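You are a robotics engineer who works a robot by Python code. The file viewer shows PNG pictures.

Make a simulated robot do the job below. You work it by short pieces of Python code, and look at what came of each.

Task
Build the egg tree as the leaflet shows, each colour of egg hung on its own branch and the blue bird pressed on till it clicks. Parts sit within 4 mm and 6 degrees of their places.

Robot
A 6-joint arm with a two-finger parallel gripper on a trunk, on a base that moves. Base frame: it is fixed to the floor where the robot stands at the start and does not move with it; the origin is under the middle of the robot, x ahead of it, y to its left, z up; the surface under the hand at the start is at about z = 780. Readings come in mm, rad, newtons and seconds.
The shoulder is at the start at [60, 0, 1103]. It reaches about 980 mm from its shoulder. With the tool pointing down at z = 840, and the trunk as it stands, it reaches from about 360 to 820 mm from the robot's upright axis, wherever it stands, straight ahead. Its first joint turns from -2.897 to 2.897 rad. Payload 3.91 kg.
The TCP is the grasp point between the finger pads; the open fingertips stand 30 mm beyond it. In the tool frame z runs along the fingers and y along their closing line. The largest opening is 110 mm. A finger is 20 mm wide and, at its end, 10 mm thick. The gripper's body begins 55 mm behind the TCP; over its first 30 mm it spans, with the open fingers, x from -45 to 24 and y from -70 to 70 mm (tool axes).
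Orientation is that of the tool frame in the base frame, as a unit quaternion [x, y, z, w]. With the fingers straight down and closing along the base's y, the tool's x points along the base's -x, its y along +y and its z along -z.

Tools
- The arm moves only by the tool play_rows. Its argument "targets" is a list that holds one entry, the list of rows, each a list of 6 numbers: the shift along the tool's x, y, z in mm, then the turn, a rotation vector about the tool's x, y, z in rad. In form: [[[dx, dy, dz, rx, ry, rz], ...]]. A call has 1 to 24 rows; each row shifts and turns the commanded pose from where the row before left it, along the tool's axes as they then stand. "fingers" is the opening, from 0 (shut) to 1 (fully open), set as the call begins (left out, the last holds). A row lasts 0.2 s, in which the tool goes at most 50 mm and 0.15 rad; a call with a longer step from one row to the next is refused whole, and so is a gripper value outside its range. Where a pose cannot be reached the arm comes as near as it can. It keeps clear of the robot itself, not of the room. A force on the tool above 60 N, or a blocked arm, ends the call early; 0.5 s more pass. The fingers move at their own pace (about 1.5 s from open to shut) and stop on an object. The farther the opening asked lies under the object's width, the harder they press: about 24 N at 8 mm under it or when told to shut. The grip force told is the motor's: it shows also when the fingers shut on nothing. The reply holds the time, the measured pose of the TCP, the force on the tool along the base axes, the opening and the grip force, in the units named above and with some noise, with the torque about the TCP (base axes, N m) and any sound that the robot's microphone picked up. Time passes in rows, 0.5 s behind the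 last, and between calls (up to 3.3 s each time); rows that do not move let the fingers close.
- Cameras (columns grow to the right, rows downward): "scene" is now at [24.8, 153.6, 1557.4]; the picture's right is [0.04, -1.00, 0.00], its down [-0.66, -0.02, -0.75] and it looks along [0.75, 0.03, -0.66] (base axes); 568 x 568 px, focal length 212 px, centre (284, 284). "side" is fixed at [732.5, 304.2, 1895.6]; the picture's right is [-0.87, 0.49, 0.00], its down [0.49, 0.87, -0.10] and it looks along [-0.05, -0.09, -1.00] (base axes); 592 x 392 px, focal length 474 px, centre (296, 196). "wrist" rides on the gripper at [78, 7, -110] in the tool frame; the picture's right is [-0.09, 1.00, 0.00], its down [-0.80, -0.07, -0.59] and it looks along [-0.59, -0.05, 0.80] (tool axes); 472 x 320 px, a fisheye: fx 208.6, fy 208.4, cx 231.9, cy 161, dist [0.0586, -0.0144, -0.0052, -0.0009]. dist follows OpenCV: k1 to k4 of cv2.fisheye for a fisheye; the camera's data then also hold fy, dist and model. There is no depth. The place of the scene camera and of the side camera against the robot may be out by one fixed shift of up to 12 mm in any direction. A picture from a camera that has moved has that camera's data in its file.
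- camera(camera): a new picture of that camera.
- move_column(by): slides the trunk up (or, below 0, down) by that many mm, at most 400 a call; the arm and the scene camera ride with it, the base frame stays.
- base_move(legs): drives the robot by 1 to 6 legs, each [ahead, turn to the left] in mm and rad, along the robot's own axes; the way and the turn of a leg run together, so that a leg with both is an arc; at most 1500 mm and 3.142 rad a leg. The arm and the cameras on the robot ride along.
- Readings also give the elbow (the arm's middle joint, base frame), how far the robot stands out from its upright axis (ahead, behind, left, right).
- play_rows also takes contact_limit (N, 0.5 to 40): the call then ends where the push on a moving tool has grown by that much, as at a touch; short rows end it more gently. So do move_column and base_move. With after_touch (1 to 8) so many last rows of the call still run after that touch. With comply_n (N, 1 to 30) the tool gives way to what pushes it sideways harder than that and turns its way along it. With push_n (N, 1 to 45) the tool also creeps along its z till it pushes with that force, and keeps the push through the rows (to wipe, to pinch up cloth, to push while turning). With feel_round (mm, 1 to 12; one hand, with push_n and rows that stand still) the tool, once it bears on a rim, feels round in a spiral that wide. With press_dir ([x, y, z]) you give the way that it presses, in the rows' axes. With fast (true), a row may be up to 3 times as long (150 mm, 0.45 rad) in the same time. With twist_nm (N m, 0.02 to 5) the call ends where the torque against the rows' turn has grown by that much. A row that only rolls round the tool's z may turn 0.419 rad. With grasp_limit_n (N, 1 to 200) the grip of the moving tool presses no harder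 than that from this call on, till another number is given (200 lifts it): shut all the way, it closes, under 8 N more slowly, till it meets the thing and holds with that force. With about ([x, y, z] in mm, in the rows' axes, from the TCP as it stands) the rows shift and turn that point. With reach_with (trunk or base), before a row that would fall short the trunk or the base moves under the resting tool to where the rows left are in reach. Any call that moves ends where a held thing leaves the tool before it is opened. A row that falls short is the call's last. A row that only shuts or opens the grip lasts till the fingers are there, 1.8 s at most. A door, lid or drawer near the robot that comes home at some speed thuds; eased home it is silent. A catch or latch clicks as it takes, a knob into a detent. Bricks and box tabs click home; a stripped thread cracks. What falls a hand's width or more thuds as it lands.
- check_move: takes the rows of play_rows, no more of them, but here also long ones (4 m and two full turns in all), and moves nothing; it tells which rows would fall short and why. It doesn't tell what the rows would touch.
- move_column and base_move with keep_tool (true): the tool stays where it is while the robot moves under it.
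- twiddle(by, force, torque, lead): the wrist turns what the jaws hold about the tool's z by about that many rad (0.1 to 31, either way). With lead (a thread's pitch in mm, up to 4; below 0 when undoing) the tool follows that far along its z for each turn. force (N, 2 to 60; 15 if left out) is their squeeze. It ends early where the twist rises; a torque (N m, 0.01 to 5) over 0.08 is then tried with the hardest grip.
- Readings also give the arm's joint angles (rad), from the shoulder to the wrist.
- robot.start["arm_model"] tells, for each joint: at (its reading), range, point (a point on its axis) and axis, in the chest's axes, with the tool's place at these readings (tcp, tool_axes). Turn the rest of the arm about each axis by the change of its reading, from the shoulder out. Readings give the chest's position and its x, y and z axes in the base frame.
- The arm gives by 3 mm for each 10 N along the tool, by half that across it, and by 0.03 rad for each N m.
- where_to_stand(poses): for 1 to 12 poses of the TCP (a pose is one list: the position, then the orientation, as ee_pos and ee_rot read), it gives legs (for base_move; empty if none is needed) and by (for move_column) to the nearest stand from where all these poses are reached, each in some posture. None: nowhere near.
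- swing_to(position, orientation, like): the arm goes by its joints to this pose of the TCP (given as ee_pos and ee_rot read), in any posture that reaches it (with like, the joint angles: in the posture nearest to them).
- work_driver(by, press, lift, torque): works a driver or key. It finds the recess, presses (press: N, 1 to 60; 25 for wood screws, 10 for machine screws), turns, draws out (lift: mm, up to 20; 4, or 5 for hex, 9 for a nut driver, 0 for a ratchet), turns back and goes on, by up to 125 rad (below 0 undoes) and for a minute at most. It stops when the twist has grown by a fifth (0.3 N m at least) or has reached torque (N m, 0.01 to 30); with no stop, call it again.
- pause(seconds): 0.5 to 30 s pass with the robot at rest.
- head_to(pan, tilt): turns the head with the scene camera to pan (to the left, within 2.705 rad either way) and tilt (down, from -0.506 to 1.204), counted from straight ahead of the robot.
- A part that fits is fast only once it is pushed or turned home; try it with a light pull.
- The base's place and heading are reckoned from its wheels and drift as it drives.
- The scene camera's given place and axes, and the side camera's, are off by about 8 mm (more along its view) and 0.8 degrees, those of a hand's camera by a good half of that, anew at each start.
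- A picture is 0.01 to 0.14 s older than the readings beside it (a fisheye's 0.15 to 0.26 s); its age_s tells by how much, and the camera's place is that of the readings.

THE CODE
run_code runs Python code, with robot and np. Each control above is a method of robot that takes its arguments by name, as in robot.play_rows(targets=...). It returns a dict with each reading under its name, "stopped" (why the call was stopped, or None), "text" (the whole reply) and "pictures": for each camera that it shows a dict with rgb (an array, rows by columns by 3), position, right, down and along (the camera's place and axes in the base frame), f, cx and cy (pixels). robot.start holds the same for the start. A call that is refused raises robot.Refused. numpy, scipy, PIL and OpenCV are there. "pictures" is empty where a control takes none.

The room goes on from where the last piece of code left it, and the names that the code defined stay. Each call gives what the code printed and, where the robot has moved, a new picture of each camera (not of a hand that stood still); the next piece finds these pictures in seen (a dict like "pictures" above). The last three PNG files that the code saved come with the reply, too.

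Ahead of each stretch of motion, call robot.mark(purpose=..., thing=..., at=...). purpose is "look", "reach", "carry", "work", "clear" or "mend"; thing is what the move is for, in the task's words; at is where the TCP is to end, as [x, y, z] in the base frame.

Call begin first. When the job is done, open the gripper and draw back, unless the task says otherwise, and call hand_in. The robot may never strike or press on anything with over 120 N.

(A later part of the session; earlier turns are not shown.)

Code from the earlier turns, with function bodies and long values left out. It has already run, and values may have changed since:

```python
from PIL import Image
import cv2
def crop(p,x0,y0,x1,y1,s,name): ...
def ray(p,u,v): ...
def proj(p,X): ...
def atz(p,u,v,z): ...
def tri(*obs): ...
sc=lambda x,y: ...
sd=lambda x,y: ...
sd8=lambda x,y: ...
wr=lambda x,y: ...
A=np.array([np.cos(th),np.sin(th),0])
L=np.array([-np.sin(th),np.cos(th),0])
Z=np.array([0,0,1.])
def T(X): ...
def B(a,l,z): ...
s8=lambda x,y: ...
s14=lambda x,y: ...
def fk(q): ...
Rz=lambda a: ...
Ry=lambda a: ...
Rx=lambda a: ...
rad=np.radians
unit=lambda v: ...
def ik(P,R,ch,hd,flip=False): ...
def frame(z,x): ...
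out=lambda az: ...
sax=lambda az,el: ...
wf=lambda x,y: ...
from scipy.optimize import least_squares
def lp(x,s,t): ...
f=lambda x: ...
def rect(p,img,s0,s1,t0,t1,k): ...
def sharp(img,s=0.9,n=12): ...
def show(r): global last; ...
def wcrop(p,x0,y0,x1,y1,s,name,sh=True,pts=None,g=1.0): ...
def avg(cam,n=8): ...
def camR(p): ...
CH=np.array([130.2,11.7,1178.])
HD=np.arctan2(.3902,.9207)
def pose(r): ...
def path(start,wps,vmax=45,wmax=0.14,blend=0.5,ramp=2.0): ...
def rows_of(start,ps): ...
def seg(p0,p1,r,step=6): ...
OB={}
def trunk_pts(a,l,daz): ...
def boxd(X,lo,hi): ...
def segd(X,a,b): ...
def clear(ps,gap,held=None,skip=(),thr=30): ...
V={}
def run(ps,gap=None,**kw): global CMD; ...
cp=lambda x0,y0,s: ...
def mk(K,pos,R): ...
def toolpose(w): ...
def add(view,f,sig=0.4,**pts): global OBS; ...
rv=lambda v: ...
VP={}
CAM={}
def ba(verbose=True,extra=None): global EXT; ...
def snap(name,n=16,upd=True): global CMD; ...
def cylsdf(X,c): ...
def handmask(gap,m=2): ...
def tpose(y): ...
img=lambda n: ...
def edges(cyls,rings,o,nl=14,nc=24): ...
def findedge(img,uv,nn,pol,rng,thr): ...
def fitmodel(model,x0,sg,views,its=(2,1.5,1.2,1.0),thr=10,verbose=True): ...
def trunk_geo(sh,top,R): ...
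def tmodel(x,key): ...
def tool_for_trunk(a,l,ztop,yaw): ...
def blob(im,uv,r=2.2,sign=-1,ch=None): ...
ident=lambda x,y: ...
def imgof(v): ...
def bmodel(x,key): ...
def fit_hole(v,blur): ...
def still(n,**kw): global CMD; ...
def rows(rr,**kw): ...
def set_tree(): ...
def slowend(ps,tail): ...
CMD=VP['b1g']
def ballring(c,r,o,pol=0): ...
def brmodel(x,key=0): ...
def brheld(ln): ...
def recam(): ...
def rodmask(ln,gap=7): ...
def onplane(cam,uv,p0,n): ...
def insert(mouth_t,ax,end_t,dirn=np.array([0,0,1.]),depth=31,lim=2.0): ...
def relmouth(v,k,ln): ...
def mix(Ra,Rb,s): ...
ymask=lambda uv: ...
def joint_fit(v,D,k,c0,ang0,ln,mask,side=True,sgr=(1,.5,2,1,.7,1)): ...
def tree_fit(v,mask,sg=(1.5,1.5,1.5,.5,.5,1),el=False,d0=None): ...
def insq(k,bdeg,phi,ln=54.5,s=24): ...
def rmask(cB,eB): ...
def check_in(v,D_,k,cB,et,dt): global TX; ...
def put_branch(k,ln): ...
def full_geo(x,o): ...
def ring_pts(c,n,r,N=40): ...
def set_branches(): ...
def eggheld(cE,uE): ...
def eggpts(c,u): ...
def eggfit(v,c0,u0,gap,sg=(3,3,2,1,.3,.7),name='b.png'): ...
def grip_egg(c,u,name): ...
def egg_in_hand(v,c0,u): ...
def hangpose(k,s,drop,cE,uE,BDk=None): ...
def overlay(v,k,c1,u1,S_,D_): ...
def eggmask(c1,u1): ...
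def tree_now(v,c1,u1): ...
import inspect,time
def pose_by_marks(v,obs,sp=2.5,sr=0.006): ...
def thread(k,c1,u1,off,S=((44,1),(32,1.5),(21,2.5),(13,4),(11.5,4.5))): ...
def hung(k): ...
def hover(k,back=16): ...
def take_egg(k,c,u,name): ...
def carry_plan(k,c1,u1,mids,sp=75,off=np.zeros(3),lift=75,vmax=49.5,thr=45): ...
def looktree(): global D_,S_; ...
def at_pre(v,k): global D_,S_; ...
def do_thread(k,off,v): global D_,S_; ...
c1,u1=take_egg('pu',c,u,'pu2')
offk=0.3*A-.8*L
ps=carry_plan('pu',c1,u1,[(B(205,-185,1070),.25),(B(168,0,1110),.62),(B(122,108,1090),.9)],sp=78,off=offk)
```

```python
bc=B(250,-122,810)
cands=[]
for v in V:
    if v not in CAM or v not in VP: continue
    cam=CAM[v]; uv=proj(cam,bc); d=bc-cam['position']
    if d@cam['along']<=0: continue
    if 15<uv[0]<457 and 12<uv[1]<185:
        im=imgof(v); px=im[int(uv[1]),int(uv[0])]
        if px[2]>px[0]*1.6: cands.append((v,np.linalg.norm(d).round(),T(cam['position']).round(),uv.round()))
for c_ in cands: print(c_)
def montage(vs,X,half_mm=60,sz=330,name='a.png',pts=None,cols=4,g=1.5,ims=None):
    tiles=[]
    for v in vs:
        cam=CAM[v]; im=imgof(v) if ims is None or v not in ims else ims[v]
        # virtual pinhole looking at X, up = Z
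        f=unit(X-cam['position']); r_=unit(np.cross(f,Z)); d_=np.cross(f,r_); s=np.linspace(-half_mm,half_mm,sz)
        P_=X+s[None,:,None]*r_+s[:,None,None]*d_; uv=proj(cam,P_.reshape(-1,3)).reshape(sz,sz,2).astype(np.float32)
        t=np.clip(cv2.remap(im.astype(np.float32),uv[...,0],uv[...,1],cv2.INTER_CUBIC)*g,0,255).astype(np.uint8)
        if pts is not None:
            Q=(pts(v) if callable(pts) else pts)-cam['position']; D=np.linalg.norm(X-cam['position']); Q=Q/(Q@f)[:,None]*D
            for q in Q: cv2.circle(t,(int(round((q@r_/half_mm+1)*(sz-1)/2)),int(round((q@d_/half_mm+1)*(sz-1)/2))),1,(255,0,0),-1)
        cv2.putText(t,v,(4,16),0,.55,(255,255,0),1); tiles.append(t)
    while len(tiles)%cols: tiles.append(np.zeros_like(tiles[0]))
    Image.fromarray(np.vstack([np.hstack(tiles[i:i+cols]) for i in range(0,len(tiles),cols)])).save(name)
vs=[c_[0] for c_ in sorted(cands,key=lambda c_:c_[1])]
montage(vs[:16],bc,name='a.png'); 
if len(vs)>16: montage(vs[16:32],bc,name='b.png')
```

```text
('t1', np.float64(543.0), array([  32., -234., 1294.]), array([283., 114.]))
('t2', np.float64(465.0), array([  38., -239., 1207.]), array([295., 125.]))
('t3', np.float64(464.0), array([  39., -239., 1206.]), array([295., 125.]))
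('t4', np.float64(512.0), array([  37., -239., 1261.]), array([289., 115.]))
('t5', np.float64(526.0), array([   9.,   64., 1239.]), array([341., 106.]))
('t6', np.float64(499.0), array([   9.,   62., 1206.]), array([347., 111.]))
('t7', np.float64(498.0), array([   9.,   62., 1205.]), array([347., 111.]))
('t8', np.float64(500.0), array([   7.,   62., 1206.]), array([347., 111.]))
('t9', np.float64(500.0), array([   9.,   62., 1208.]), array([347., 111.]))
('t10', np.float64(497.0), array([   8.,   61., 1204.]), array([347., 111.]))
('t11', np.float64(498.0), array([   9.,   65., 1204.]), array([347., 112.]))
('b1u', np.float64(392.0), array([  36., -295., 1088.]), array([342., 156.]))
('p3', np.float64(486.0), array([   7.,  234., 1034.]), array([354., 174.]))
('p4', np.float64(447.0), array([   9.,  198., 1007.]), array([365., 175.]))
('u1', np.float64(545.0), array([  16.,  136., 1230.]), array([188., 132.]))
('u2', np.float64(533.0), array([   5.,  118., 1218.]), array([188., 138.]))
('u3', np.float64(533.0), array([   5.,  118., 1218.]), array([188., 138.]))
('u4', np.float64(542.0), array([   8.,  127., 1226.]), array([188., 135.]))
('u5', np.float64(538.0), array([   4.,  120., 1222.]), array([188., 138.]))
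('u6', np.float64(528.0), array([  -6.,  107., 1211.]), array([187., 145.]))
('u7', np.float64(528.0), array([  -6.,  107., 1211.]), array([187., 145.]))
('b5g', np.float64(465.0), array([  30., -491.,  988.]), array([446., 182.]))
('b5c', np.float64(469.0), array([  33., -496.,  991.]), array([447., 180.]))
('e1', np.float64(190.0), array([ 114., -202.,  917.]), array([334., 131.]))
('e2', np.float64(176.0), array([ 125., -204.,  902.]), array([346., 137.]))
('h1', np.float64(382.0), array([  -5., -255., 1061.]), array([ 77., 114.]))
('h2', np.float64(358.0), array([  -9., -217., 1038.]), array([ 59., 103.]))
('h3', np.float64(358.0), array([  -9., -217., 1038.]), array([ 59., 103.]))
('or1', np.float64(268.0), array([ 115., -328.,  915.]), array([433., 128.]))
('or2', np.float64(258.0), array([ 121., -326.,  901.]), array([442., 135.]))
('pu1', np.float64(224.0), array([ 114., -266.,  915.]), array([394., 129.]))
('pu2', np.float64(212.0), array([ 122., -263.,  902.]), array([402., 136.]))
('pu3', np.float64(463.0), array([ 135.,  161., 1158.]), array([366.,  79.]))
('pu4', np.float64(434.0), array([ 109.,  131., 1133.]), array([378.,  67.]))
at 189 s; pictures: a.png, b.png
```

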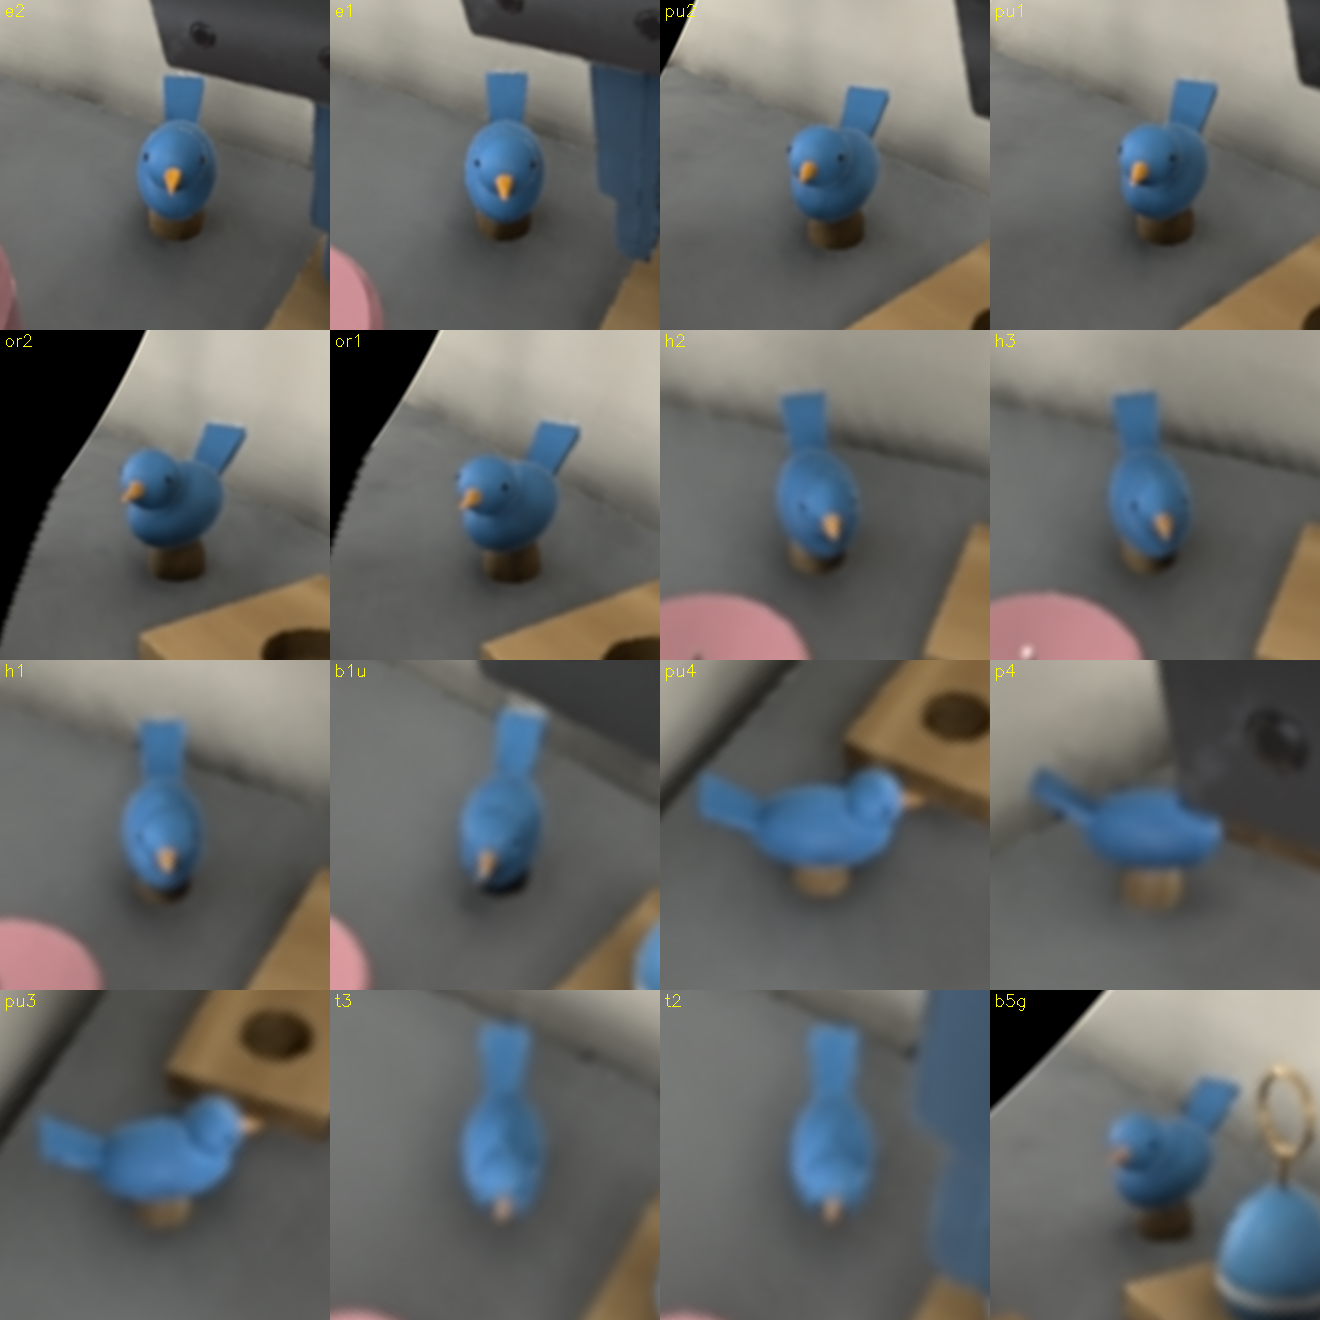

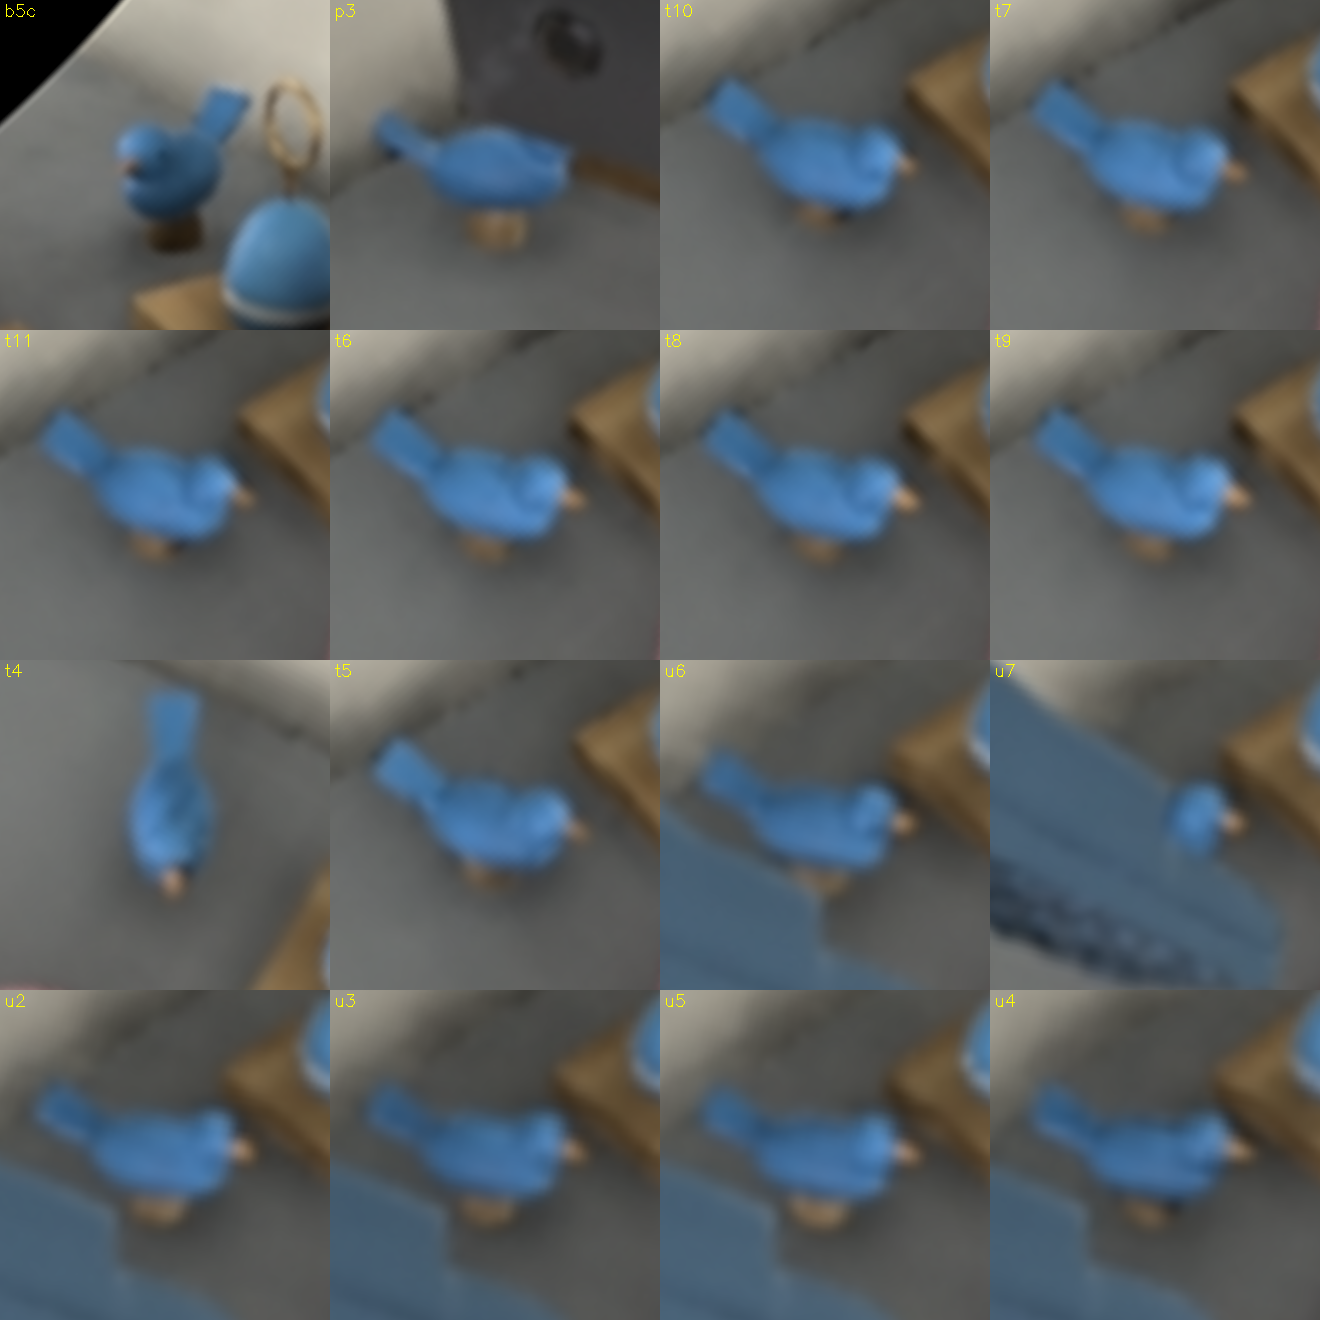

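```python
pg=B(0.9,-12.5,1126)
cs=[]
for v in V:
    if v not in CAM or v not in VP: continue
    cam=CAM[v]; uv=proj(cam,pg); d=pg-cam['position']
    if d@cam['along']>0 and 15<uv[0]<457 and 12<uv[1]<190: cs.append((np.linalg.norm(d).round(),v))
cs.sort(); print(cs)
montage([v for _,v in cs[:12]],pg,half_mm=22,name='a.png',g=1.3)
pg0=B(110.8,-249.8,1125)
cs=[]
for v in list(V)[:8]:
    if v not in CAM or v not in VP: continue
    cam=CAM[v]; uv=proj(cam,pg0); d=pg0-cam['position']
    if d@cam['along']>0 and 15<uv[0]<457 and 12<uv[1]<190: cs.append((np.linalg.norm(d).round(),v))
print(cs, list(V))
if cs: montage([v for _,v in cs[:8]],pg0,half_mm=22,name='b.png',g=1.3)
print(T(CAM['side']['position']),T(CAM['S2']['position']))
```

```text
[(np.float64(107.0), 't10'), (np.float64(109.0), 't7'), (np.float64(110.0), 't6'), (np.float64(110.0), 't8'), (np.float64(111.0), 't9'), (np.float64(137.0), 't5'), (np.float64(146.0), 'u7'), (np.float64(147.0), 'u6'), (np.float64(201.0), 'o6'), (np.float64(201.0), 'o7'), (np.float64(201.0), 'o8'), (np.float64(221.0), 'o5'), (np.float64(222.0), 'o4'), (np.float64(225.0), 'o3'), (np.float64(229.0), 'o2'), (np.float64(240.0), 'q2'), (np.float64(240.0), 'q3'), (np.float64(246.0), 'o1'), (np.float64(275.0), 'q1'), (np.float64(280.0), 't1')]
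[(np.float64(187.0), 't1'), (np.float64(110.0), 't2'), (np.float64(109.0), 't3'), (np.float64(155.0), 't4')] ['t1', 't0', 't2', 't3', 't4', 't5', 't6', 't7', 't8', 't9', 't10', 't11', 'b1g', 'b1c', 'b1u', 'p1', 'p2', 'p3', 'p4', 'b2g', 'b2c', 'q1', 'q2', 'q3', 'b4g', 'b4c', 'y1', 'y2', 'y3', 'y4', 'b3g', 'b3c', 'u1', 'u2', 'u3', 'u4', 'u5', 'u6', 'u7', 'b5g', 'b5c', 'o1', 'o2', 'o3', 'o4', 'o5', 'o6', 'o7', 'o8', 'e1', 'e2', 'h1', 'h2', 'h3', 'or1', 'or2', 'or3', 'or4', 'pu1', 'pu2', 'pu3', 'pu4']
[ 136.18 -192.23 1890.59] [-509.01  -72.82 1631.04]
at 189 s; pictures: a.png, b.png
```

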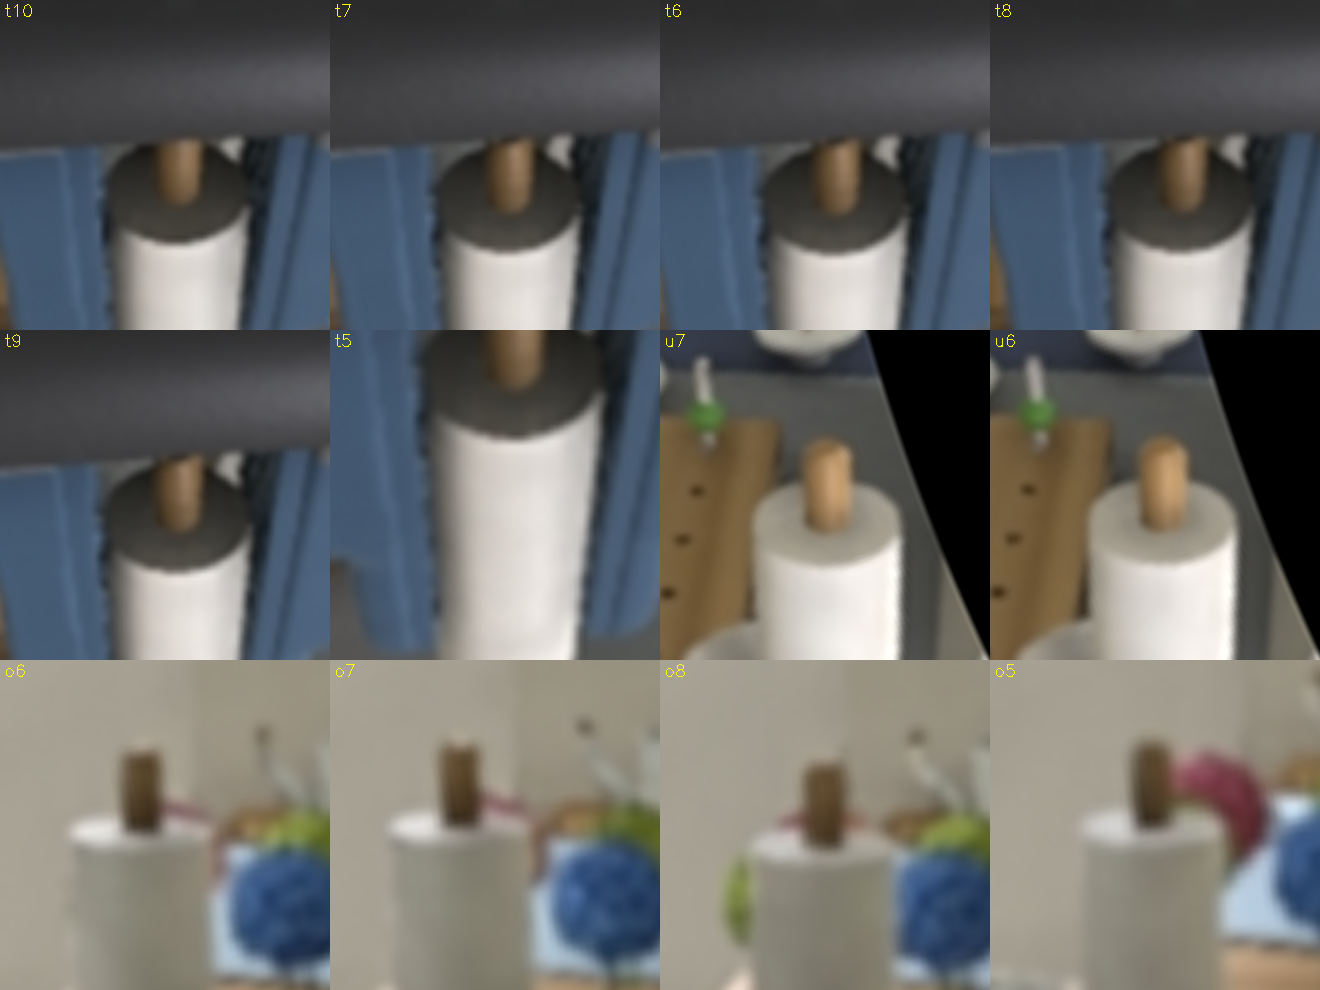

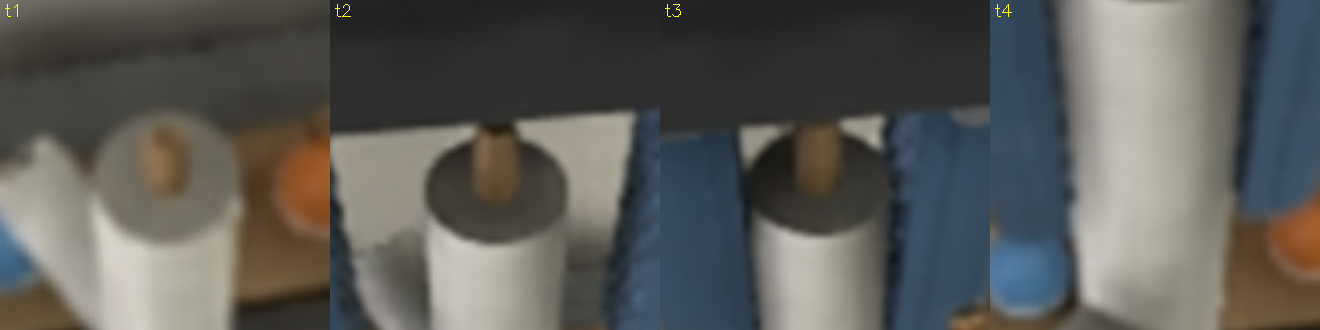

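```python
from scipy.special import ndtr
def fib(n):
    i=np.arange(n)+.5; z=1-2*i/n; a=i*np.pi*(3-5**.5); r=np.sqrt(1-z*z); return np.c_[r*np.cos(a),r*np.sin(a),z]
SP=fib(700); SP2=fib(300); an=np.linspace(0,2*np.pi,40,endpoint=False); CI=np.c_[np.cos(an),np.sin(an)]
DIRS=np.c_[np.cos(np.linspace(0,2*np.pi,96,endpoint=False)),np.sin(np.linspace(0,2*np.pi,96,endpoint=False))]
BN=['fr','bx','bz','ra','rb','rc','hx','hz','hr','t0z','t1x','t1z','tw','k1x','kz','kr']
BS0=np.array([10,0,30,26,14,14,19,42,10,33,-44,44,8,37,41,3.2])
def bird_parts(s):
    fr,bx,bz,ra,rb,rc,hx,hz,hr,t0z,t1x,t1z,tw,k1x,kz,kr=s
    foot=np.vstack([np.c_[CI*fr,np.full(40,z)] for z in(0,20)])
    body=SP*[ra,rb,rc]+[bx,0,bz]; head=SP2*hr+[hx,0,hz]
    tail=np.array([[x,y,z+d] for x,z in((-20,t0z),(t1x,t1z)) for y in(-tw,tw) for d in(-1,1)])
    beak=np.vstack([np.c_[np.full(40,hx+hr-1),CI[:,0]*kr,kz+CI[:,1]*kr],[[k1x,0,kz]]])
    return dict(foot=foot,body=body,head=head,tail=tail,beak=beak)
def sdist(uv,px):
    H=cv2.convexHull(uv.astype(np.float32),returnPoints=False)[:,0]; Q=uv[H]; e=np.roll(Q,-1,0)-Q; n=e[:,::-1]*[1,-1]; n/=np.linalg.norm(n,axis=1)[:,None]+1e-12
    n*=np.sign(((Q-Q.mean(0))*n).sum(1))[:,None]
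    return (px@n.T-(Q*n).sum(1)).max(1)
def bframe(az): x=np.cos(rad(az))*(-A)+np.sin(rad(az))*L; return np.c_[x,np.cross(Z,x),Z]
def cover(cam,P_,Rb,s,px,sig,d=(0,0)):
    o={k:ndtr(-sdist(proj(cam,P_+v@Rb.T)+d,px)/sig) for k,v in bird_parts(s).items()}
    blue=np.maximum(np.maximum(o['body'],o['head']),o['tail']); bk=o['beak']
    return blue*(1-bk),bk,o['foot']*(1-blue)
SIDE0=np.mean(avg('side',24)['all'],0)
def chans(im): 
    s=im.sum(-1)+20; return np.stack([(im[...,2]-im[...,0]),(im[...,2]-im[...,1])*1.0],-1)
views=['e1','e2','pu1','pu2','or1','or2','h2','pu3','pu4','p3','t6','t2','u2','b5g','side']
P0=B(250,-122,781); az0=-31
DAT={}
for v in views:
    cam=CAM[v]; im=SIDE0 if v=='side' else imgof(v)
    uv=np.vstack([proj(cam,P0+q@bframe(az0).T) for q in bird_parts(BS0).values()]); lo=np.floor(uv.min(0)-6).astype(int); hi=np.ceil(uv.max(0)+6).astype(int)
    gx,gy=np.meshgrid(np.arange(lo[0],min(hi[0],im.shape[1]-1)),np.arange(lo[1],hi[1])); px=np.c_[gx.ravel(),gy.ravel()].astype(float)
    dm=np.min([sdist(proj(cam,P0+q@bframe(az0).T),px) for q in bird_parts(BS0).values()],0); px=px[dm<6]
    DAT[v]=(px,chans(im)[px[:,1].astype(int),px[:,0].astype(int)])
def vres(v,g,d):
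    px,y=DAT[v]; b,k,f=cover(CAM[v],B(*g[:3]),bframe(g[3]),g[4:],px,.6 if v=='side' else .95,d)
    q=(px-px.mean(0))/20; M=np.c_[1-b-k-f,b,k,f,b[:,None]*q]
    co=np.linalg.solve(M.T@M+1e-2*np.eye(6),M.T@y); return ((M@co-y)/abs(co[1,0]-co[0,0])).ravel()/.12
from scipy.sparse import lil_matrix
def fit_bird(g0,d0):
    ng=len(g0); sg=np.r_[10,10,1.5,10,np.full(ng-4,4.)]
    sd={v:max(.5,1.2*(474 if v=='side' else 208)/np.linalg.norm(P0-CAM[v]['position'])) for v in views}
    def f(x): return np.concatenate([vres(v,x[:ng],x[ng+2*i:ng+2*i+2]) for i,v in enumerate(views)]+[(x[:ng]-G0)/sg]+[x[ng+2*i:ng+2*i+2]/sd[v]*2 for i,v in enumerate(views)])
    x0=np.r_[g0,d0]; n=len(f(x0)); Js=lil_matrix((n,len(x0))); o=0
    for i,v in enumerate(views):
        m=DAT[v][1].size; Js[o:o+m,:ng]=1; Js[o:o+m,ng+2*i:ng+2*i+2]=1; o+=m
    for j in range(len(x0)): Js[o+j,j]=1
    rs=least_squares(f,x0,jac_sparsity=Js,loss='soft_l1',max_nfev=30,x_scale=np.r_[np.ones(ng),np.full(len(d0),.5)])
    return rs.x[:ng],rs.x[ng:],rs
G0=np.r_[250,-122,781,az0,BS0]
t=time.time(); G,Dv,rs=fit_bird(G0,np.zeros(2*len(views))); print(time.time()-t,rs.nfev,rs.cost)
print(G[:4],dict(zip(BN,G[4:].round(1)))); print(dict(zip(views,Dv.reshape(-1,2).round(1).tolist())))
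```

```text
13.364484310150146 27 10500.033052095909
[ 255.55 -123.08  778.8   -28.65] {'fr': np.float64(10.5), 'bx': np.float64(-0.0), 'bz': np.float64(26.5), 'ra': np.float64(25.8), 'rb': np.float64(15.1), 'rc': np.float64(14.3), 'hx': np.float64(19.1), 'hz': np.float64(41.4), 'hr': np.float64(10.3), 't0z': np.float64(29.4), 't1x': np.float64(-43.4), 't1z': np.float64(44.5), 'tw': np.float64(7.7), 'k1x': np.float64(38.0), 'kz': np.float64(40.7), 'kr': np.float64(3.0)}
{'e1': [-0.2, 0.2], 'e2': [-0.7, 1.7], 'pu1': [1.1, 0.7], 'pu2': [0.6, -0.2], 'or1': [-0.9, 0.0], 'or2': [1.1, 0.1], 'h2': [3.1, 1.4], 'pu3': [-1.7, 1.2], 'pu4': [-1.2, 1.3], 'p3': [-1.6, 1.3], 't6': [-0.5, -0.1], 't2': [-0.0, -0.6], 'u2': [0.3, -0.3], 'b5g': [0.8, -0.7], 'side': [0.5, -0.7]}
at 189 s; pictures: none, as the robot has not moved
```

```python
def outline(cam,P_,Rb,s,d=(0,0)):
    o=[]
    for k,q in bird_parts(s).items():
        X=P_+q@Rb.T; uv=proj(cam,X); H=cv2.convexHull(uv.astype(np.float32),returnPoints=False)[:,0]
        H=H[::max(1,len(H)//22)]
        for i in H:
            r_=ray(cam,*(uv[i]+d)) if len(inspect.signature(ray).parameters)==3 else ray(cam,uv[i]+d)
            r_=r_[1] if isinstance(r_,tuple) else r_
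            o.append(cam['position']+unit(r_)*np.linalg.norm(X[i]-cam['position']))
    return np.array(o)
dv=dict(zip(views,Dv.reshape(-1,2)))
montage(views,bc,name='a.png',pts=lambda v:outline(CAM[v],B(*G[:3]),bframe(G[3]),G[4:],dv[v]),ims={'side':SIDE0})
# yaw per view
for v in views:
    f=lambda x:vres(v,np.r_[G[:3],x[0],G[4:]],x[1:])
    rs=least_squares(f,np.r_[G[3],dv[v]],loss='soft_l1'); print(v,rs.x.round(2),np.sqrt(np.linalg.inv(rs.jac.T@rs.jac)[0,0]).round(2))
```

```text
e1 [-28.59  -0.2    0.25] 0.04
e2 [-28.86  -0.66   1.65] 0.04
pu1 [-28.36   1.03   0.69] 0.05
pu2 [-28.53   0.55  -0.23] 0.05
or1 [-29.08  -0.87   0.01] 0.06
or2 [-28.78   1.07   0.05] 0.06
h2 [-28.3    3.12   1.39] 0.08
pu3 [-27.13  -1.6    1.03] 0.28
pu4 [-28.08  -1.19   1.24] 0.24
p3 [-35.49  -1.98   1.7 ] 0.62
t6 [-29.3   -0.55  -0.05] 0.24
t2 [-27.99  -0.01  -0.59] 0.17
u2 [-29.46   0.27  -0.3 ] 0.3
b5g [-28.71   0.78  -0.72] 0.15
side [-28.42   0.49  -0.69] 0.14
at 189 s; pictures: a.png
```

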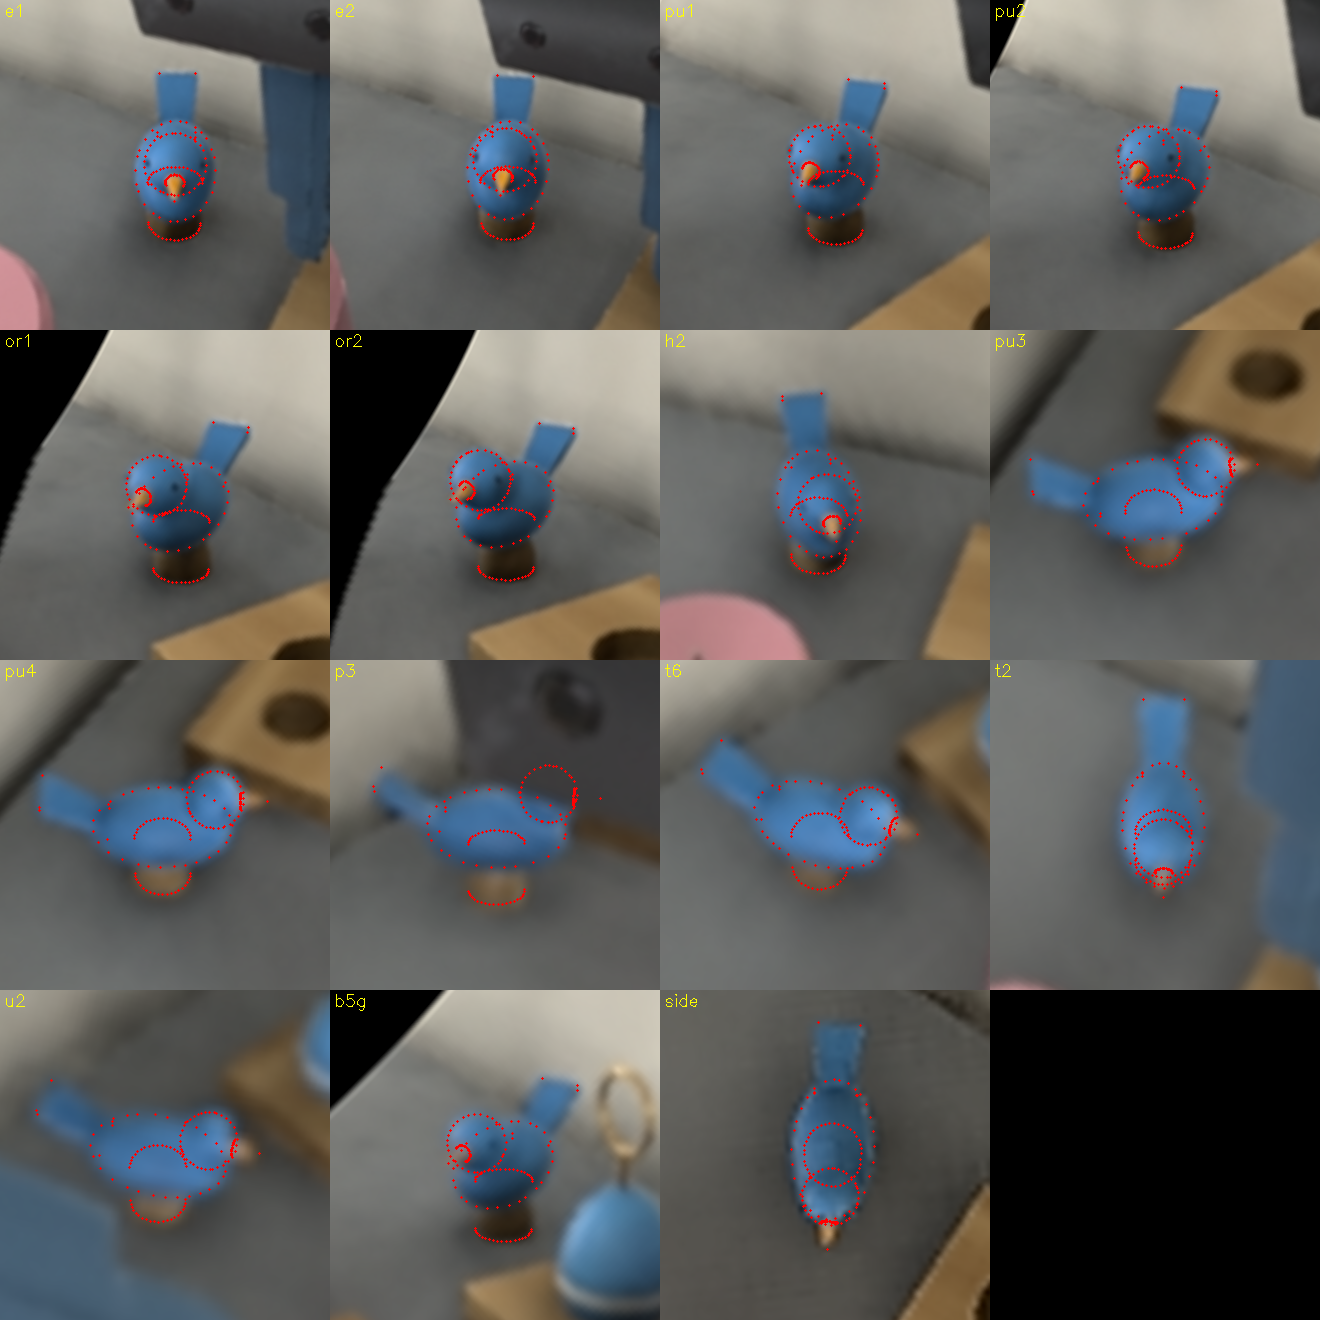

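```python
import os
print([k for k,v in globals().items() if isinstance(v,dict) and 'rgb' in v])
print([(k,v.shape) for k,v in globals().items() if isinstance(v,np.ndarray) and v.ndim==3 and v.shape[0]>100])
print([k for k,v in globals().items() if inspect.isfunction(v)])
print([f for f in os.listdir('.') if f.endswith('.png')])
S_=avg('scene',24)
wcrop(S_,365,345,465,435,10,'a.png')
```

```text
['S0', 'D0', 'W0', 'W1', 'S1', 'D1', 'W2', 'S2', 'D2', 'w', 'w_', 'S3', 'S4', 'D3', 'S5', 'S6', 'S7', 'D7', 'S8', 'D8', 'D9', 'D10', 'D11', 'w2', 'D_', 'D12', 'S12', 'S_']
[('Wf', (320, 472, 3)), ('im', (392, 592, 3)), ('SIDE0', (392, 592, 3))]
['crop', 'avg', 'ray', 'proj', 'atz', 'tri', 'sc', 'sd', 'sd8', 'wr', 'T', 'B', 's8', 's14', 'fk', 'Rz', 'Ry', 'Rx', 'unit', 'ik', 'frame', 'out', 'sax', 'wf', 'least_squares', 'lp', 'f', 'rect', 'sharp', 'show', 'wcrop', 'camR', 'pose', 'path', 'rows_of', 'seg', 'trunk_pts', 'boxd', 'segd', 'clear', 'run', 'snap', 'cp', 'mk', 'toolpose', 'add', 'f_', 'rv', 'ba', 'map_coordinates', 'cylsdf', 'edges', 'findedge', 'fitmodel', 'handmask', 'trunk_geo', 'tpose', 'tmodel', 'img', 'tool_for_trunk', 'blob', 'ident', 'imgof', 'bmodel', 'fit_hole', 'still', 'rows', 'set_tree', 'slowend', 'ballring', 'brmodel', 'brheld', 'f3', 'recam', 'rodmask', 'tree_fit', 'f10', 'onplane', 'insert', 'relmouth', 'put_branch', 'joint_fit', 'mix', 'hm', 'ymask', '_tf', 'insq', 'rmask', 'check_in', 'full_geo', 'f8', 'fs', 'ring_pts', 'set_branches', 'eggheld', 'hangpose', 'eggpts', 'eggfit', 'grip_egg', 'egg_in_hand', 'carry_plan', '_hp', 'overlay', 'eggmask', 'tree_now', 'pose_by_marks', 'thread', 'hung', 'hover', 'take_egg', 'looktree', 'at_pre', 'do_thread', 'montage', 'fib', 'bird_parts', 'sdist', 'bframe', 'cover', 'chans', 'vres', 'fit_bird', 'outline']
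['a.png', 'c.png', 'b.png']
at 189 s; pictures: a.png
```

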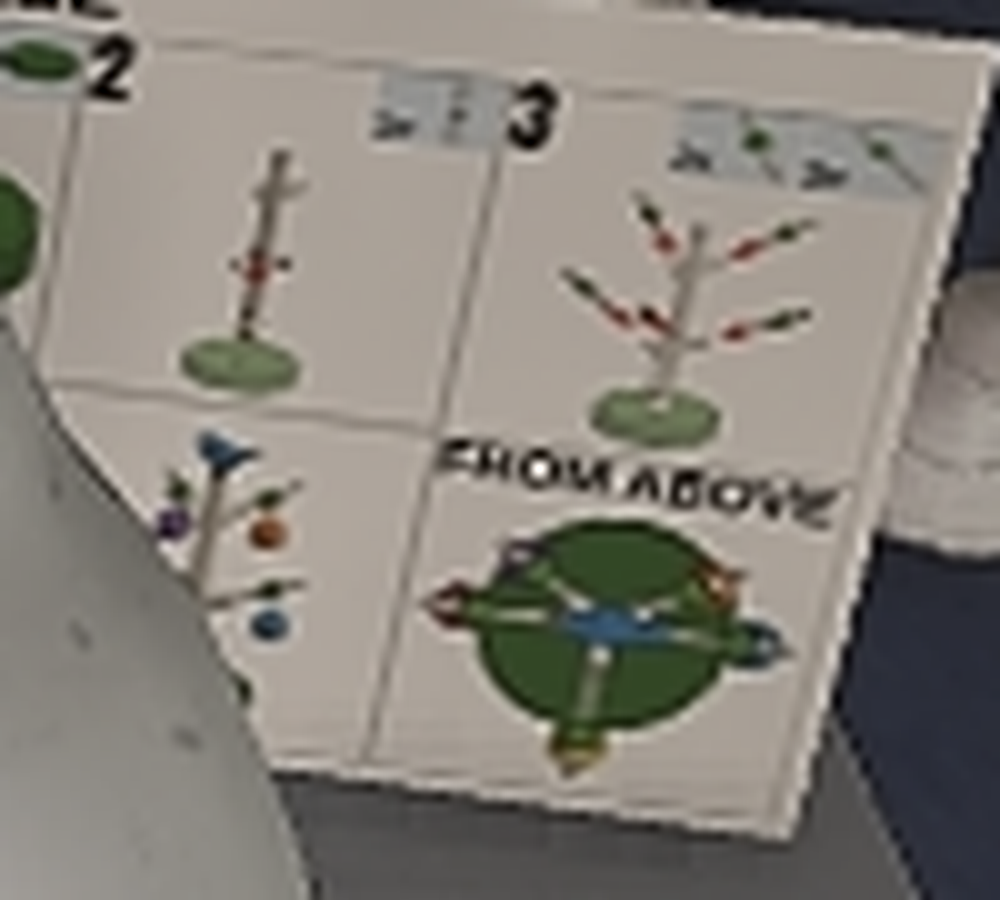

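```python
BS=G[4:].copy(); PB=B(*G[:3]); RBd=bframe(G[3]); LB=24
RB=frame(-Z,RBd[:,0])@Ry(-rad(LB)); cB=np.array([0,0,19.]); gB=PB+Z*26.5-RB@cB
OB['bird']=np.array([[*(PB+RBd@np.array(q[:3],float)),q[3]] for q in [(0,0,26.5,15),(12,0,26.5,13),(-12,0,26.5,13),(19,0,41.4,10.3),(33,0,41,4),(-28,0,35,8),(-40,0,42,8),(0,0,8,11)]])
OB['hpu']=hung('pu')
TOP=B(0.9,-12.5,1121.3); RT=frame(-Z,bframe(90.5)[:,0])@Ry(-rad(LB)); gT=TOP+Z*26.5-RT@cB
print(T(gB),ik(gB,RB,CH,HD),T(gT),ik(gT,RT,CH,HD))
clear([(gT,RT)],30,thr=50); clear([(gB,RB)],50,thr=50)
p,R=CMD; hv=(gB-RB[:,2]*26,RB)
ps=path(CMD,[(p-R[:,2]*50+R[:,0]*70,R),(B(165,10,1100),mix(R,RB,.35)),(B(205,-100,1040),mix(R,RB,.75)),(gB-RB[:,2]*80+A*10,RB),hv],vmax=49.5,wmax=.148,ramp=2)
clear(ps,54,thr=45)
for q in ps: print(T(q[0]).round(),np.round(ik(q[0],q[1],CH,HD)[0],2))
```

```text
[ 248.77 -126.79  822.66] (array([-0.08,  1.24,  1.23,  0.52,  0.33, -0.87]), np.float64(673.4601688781433)) [   0.97   -4.77 1165.16] (array([-0.56,  0.51,  1.6 , -0.36,  1.29,  2.3 ]), np.float64(590.8744447650791))
rows 1 near: {('trunk', 'finger'): (11, 0)}
  joint margin [2.31 1.55 0.96 2.5  0.72 0.71] max step  min q5 1.29
rows 1 near: {('table', 'finger'): (11, 0), ('candle', 'finger'): (45, 0), ('candle', 'body'): (30, 0), ('candle', 'cam'): (8, 0), ('candle', 'wrist'): (48, 0), ('rack', 'finger'): (21, 0), ('Bor', 'arm'): (31, 0), ('bird', 'finger'): (10, 0), ('bird', 'body'): (42, 0), ('hor', 'arm'): (48, 0)}
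  joint margin [2.79 0.82 1.19 2.34 1.67 2.13] max step  min q5 0.33
rows 24 near: {('Bpu', 'finger'): (21, 0), ('Bpu', 'body'): (15, 0), ('hpu', 'finger'): (8, 0), ('hpu', 'body'): (30, 0), ('Bor', 'cam'): (-1, 17), ('hor', 'cam'): (10, 17), ('Bor', 'wrist'): (44, 19), ('bird', 'finger'): (16, 23), ('candle', 'body'): (34, 23), ('candle', 'cam'): (32, 23), ('rack', 'finger'): (25, 23), ('Bor', 'arm'): (37, 23), ('table', 'finger'): (35, 23), ('candle', 'finger'): (45, 23)}
  joint margin [2.31 0.89 1.   2.33 0.67 0.23] max step [0.03 0.08 0.15 0.17 0.09 0.32] min q5 0.33
[  55.   69. 1047.] [-0.52  0.8   1.37 -0.09  1.14  2.76]
[  72.   94. 1061.] [-0.54  0.86  1.23 -0.08  1.23  2.77]
[  92.  112. 1075.] [-0.55  0.91  1.08 -0.09  1.32  2.73]
[ 106.  105. 1082.] [-0.54  0.92  1.04 -0.12  1.33  2.62]
[ 117.   88. 1085.] [-0.52  0.91  1.06 -0.16  1.3   2.48]
[ 127.   71. 1088.] [-0.5   0.89  1.09 -0.2   1.27  2.34]
[ 138.   53. 1092.] [-0.48  0.87  1.12 -0.24  1.22  2.19]
[ 149.   36. 1095.] [-0.46  0.85  1.15 -0.27  1.17  2.05]
[ 159.   19. 1097.] [-0.43  0.83  1.19 -0.29  1.12  1.9 ]
[ 167.    3. 1095.] [-0.41  0.81  1.23 -0.31  1.04  1.76]
[ 173.  -11. 1088.] [-0.39  0.79  1.28 -0.33  0.96  1.62]
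[ 178.  -26. 1080.] [-0.36  0.78  1.33 -0.34  0.88  1.48]
[ 183.  -40. 1073.] [-0.33  0.77  1.38 -0.34  0.79  1.33]
[ 189.  -55. 1065.] [-0.3   0.77  1.42 -0.33  0.71  1.16]
[ 194.  -69. 1057.] [-0.27  0.76  1.45 -0.3   0.64  0.98]
[ 199.  -84. 1049.] [-0.23  0.77  1.47 -0.25  0.57  0.78]
[ 204.  -97. 1036.] [-0.2   0.78  1.49 -0.18  0.51  0.55]
[ 210. -108. 1013.] [-0.17  0.82  1.5  -0.08  0.44  0.3 ]
[ 215. -117.  983.] [-0.14  0.87  1.49  0.05  0.38  0.02]
[ 220. -126.  953.] [-0.11  0.93  1.47  0.21  0.35 -0.3 ]
[ 226. -134.  922.] [-0.08  0.99  1.44  0.39  0.34 -0.62]
[ 232. -137.  887.] [-0.07  1.07  1.38  0.5   0.34 -0.83]
[ 237. -134.  858.] [-0.07  1.14  1.32  0.53  0.33 -0.9 ]
[ 239. -132.  846.] [-0.07  1.17  1.3   0.54  0.33 -0.9 ]
at 189 s; pictures: none, as the robot has not moved
```

```python
print(np.c_[[T(o[:3]) for o in OB['candle']],OB['candle'][:,3]])
OB['candle']=np.array([[*B(135+25*c_[0],-135+25*c_[1],z),5] for c_ in CI[::2] for z in(800,820,842)]+[[*B(135,-135,853),6]])
LB=23
RB=frame(-Z,RBd[:,0])@Ry(-rad(LB)); gB=PB+Z*26.5-RB@cB; hv=(gB-RB[:,2]*24,RB)
clear([(gB,RB)],50,thr=50)
ps=path(CMD,[(p-R[:,2]*55+R[:,0]*55,R),(B(160,0,1125),mix(R,RB,.33)),(B(215,-125,1085),mix(R,RB,.74)),(gB-RB[:,2]*60+A*5,RB),hv],vmax=49.5,wmax=.1495,ramp=2)
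clear(ps,54,thr=45)
for q in ps: print(T(q[0]).round(),end=' ')
print(robot.check_move(targets=[rows_of(CMD,ps)])['text'][:300] if len(ps)<=24 else '')
```

```text
[[ 134.   -135.    780.     33.  ]
 [ 134.   -135.    785.45   33.  ]
 [ 134.   -135.    790.91   33.  ]
 [ 134.   -135.    796.36   33.  ]
 [ 134.   -135.    801.82   33.  ]
 [ 134.   -135.    807.27   33.  ]
 [ 134.   -135.    812.73   33.  ]
 [ 134.   -135.    818.18   33.  ]
 [ 134.   -135.    823.64   33.  ]
 [ 134.   -135.    829.09   33.  ]
 [ 134.   -135.    834.55   33.  ]
 [ 134.   -135.    840.     33.  ]]
rows 1 near: {('table', 'finger'): (11, 0), ('candle', 'finger'): (50, 0), ('candle', 'body'): (35, 0), ('candle', 'cam'): (24, 0), ('rack', 'finger'): (21, 0), ('Bor', 'arm'): (30, 0), ('bird', 'finger'): (10, 0), ('bird', 'body'): (43, 0), ('hor', 'arm'): (48, 0)}
  joint margin [2.78 0.82 1.18 2.4  1.65 2.19] max step  min q5 0.35
rows 23 near: {('Bpu', 'finger'): (15, 4), ('Bpu', 'body'): (17, 0), ('hpu', 'finger'): (8, 0), ('hpu', 'body'): (31, 0), ('Bor', 'cam'): (19, 17), ('hor', 'cam'): (36, 17), ('bird', 'finger'): (15, 22), ('table', 'finger'): (34, 22), ('rack', 'finger'): (24, 22), ('Bor', 'arm'): (37, 22), ('candle', 'body'): (45, 22)}
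  joint margin [2.32 0.88 1.07 2.39 0.69 0.24] max step [0.04 0.09 0.13 0.15 0.09 0.3 ] min q5 0.35
[  55.   69. 1048.] [  70.   90. 1067.] [  88.  101. 1085.] [ 102.   89. 1094.] [ 114.   70. 1101.] [ 126.   52. 1107.] [ 138.   33. 1113.] [ 150.   15. 1120.] [ 161.   -3. 1122.] [ 169.  -20. 1119.] [ 176.  -36. 1113.] [ 183.  -53. 1108.] [ 190.  -69. 1103.] [ 198.  -85. 1098.] [ 205. -102. 1092.] [ 212. -117. 1084.] [ 217. -126. 1058.] [ 221. -129. 1017.] [ 225. -132.  974.] [ 229. -135.  932.] [ 233. -135.  888.] [ 238. -133.  856.] [ 241. -131.  845.] every row is in reach
at 189 s; pictures: scene, wrist, side
```

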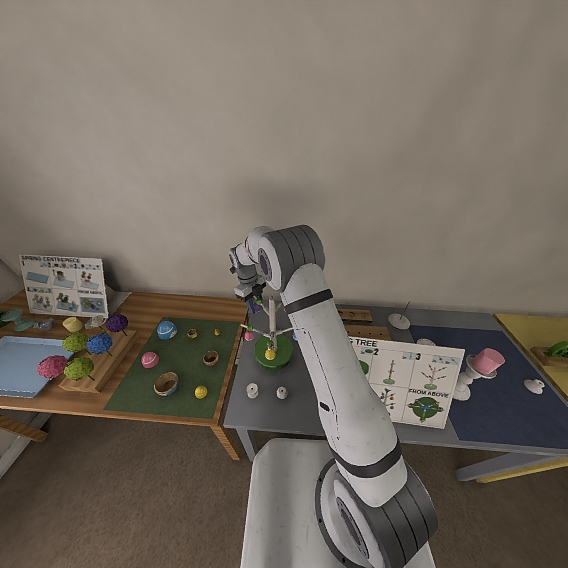

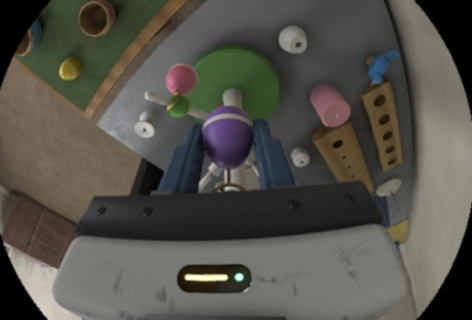

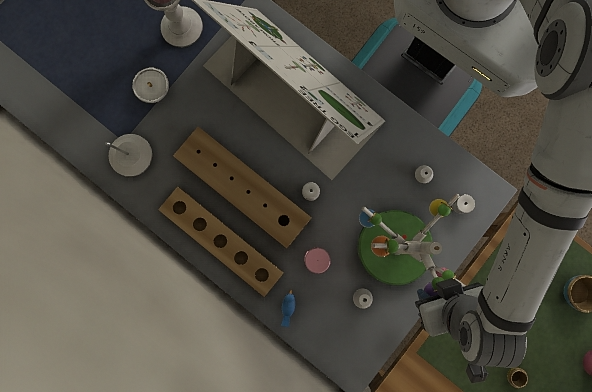

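```python
def dens(start,ps,n=3):
    o=[]
    for (p0,R0),(p1,R1) in zip([start]+ps[:-1],ps):
        for s in np.arange(1,n+1)/n: o.append((p0+s*(p1-p0),mix(R0,R1,s)))
    return o
ps=path(CMD,[(p-R[:,2]*65+R[:,0]*62,R),(B(180,15,1120),mix(R,RB,.33)),(B(232,-138,1070),mix(R,RB,.76)),(gB-RB[:,2]*60+A*5,RB),hv],vmax=49.5,wmax=.1495,ramp=2)
clear(dens(CMD,ps),54,thr=45); print(len(ps))
for q in ps: print(T(q[0]).round(),end=' ')
print(np.c_[[T(o[:3]) for o in OB['wall'][::12]],OB['wall'][::12,3]].round())
```

```text
rows 69 near: {('trunk', 'finger'): (43, 0), ('Bpu', 'finger'): (20, 0), ('Bpu', 'body'): (11, 0), ('hpu', 'finger'): (6, 0), ('hpu', 'body'): (26, 0), ('Bor', 'cam'): (33, 52), ('bird', 'finger'): (15, 68), ('Bor', 'arm'): (37, 68), ('rack', 'finger'): (24, 68), ('table', 'finger'): (34, 68), ('candle', 'body'): (45, 68)}
  joint margin [2.31 0.88 0.99 2.39 0.64 0.23] max step [0.01 0.03 0.05 0.05 0.03 0.1 ] min q5 0.35
23
[  55.   69. 1049.] [  71.   92. 1069.] [  91.  108. 1089.] [ 107.  101. 1099.] [ 122.   84. 1103.] [ 136.   66. 1107.] [ 151.   49. 1112.] [ 166.   32. 1116.] [ 178.   14. 1117.] [ 187.   -5. 1113.] [ 193.  -25. 1107.] [ 200.  -44. 1101.] [ 207.  -63. 1094.] [ 213.  -83. 1088.] [ 220. -102. 1082.] [ 226. -121. 1075.] [ 231. -134. 1056.] [ 232. -138. 1020.] [ 233. -138.  976.] [ 233. -138.  933.] [ 235. -137.  889.] [ 238. -133.  857.] [ 241. -131.  845.] [[ 335. -700.  780.    0.]
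 [ 335. -700.  960.    0.]
 [ 335. -700. 1140.    0.]
 ...
 [ 335.  290.  960.    0.]
 [ 335.  290. 1140.    0.]
 [ 335.  290. 1320.    0.]]
at 189 s; pictures: none, as the robot has not moved
```

```python
robot.mark(purpose='clear',thing='purple egg',at=[float(v) for v in p-R[:,2]*65+R[:,0]*62])
r=run([CMD],53)
robot.mark(purpose='reach',thing='blue bird',at=[float(v) for v in gB])
r=run(ps+[ps[-1]])
w=snap('k1')
looktree()
p,R=CMD
montage(['k1'],PB+Z*26.5,half_mm=70,sz=900,cols=1,name='b.png',pts=lambda v:outline(CAM[v],PB,RBd,BS))
```

```text
t 190.4 stop None T [  48.21   61.22 1041.  ] F [0.4, 0.1, -0.1] M [0.02, 0.0, -0.01] gap 52.6 0.1 q [-0.515, 0.789, 0.0, 1.417, -0.089, 1.105, 2.754]
    {'mean force': [0.09, 0.05, -0.16], "joints allow a turn about the tool's z of": [0.175, -5.76]}
   err vs cmd (tool) [ 0.2  -0.92  0.72] [-1.29  0.87 -5.1 ]
t 195.6 stop None T [ 242.54 -131.38  844.4 ] F [0.0, -0.6, 0.7] M [0.0, 0.01, 0.01] gap 52.6 0.1 q [-0.072, 1.182, 0.0, 1.272, 0.483, 0.353, -0.843]
    {"joints allow a turn about the tool's z of": [3.84, -2.094]}
   err vs cmd (tool) [-1.11 -1.05  1.  ] [-2.37 -2.99 -2.87]
   fused [ 242.49 -130.97  844.47] vs cmd [-1.28 -0.66  0.99] [-2.73 -3.38 -2.27]
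at 196 s; pictures: scene, wrist, side, a.png, c.png, b.png
```

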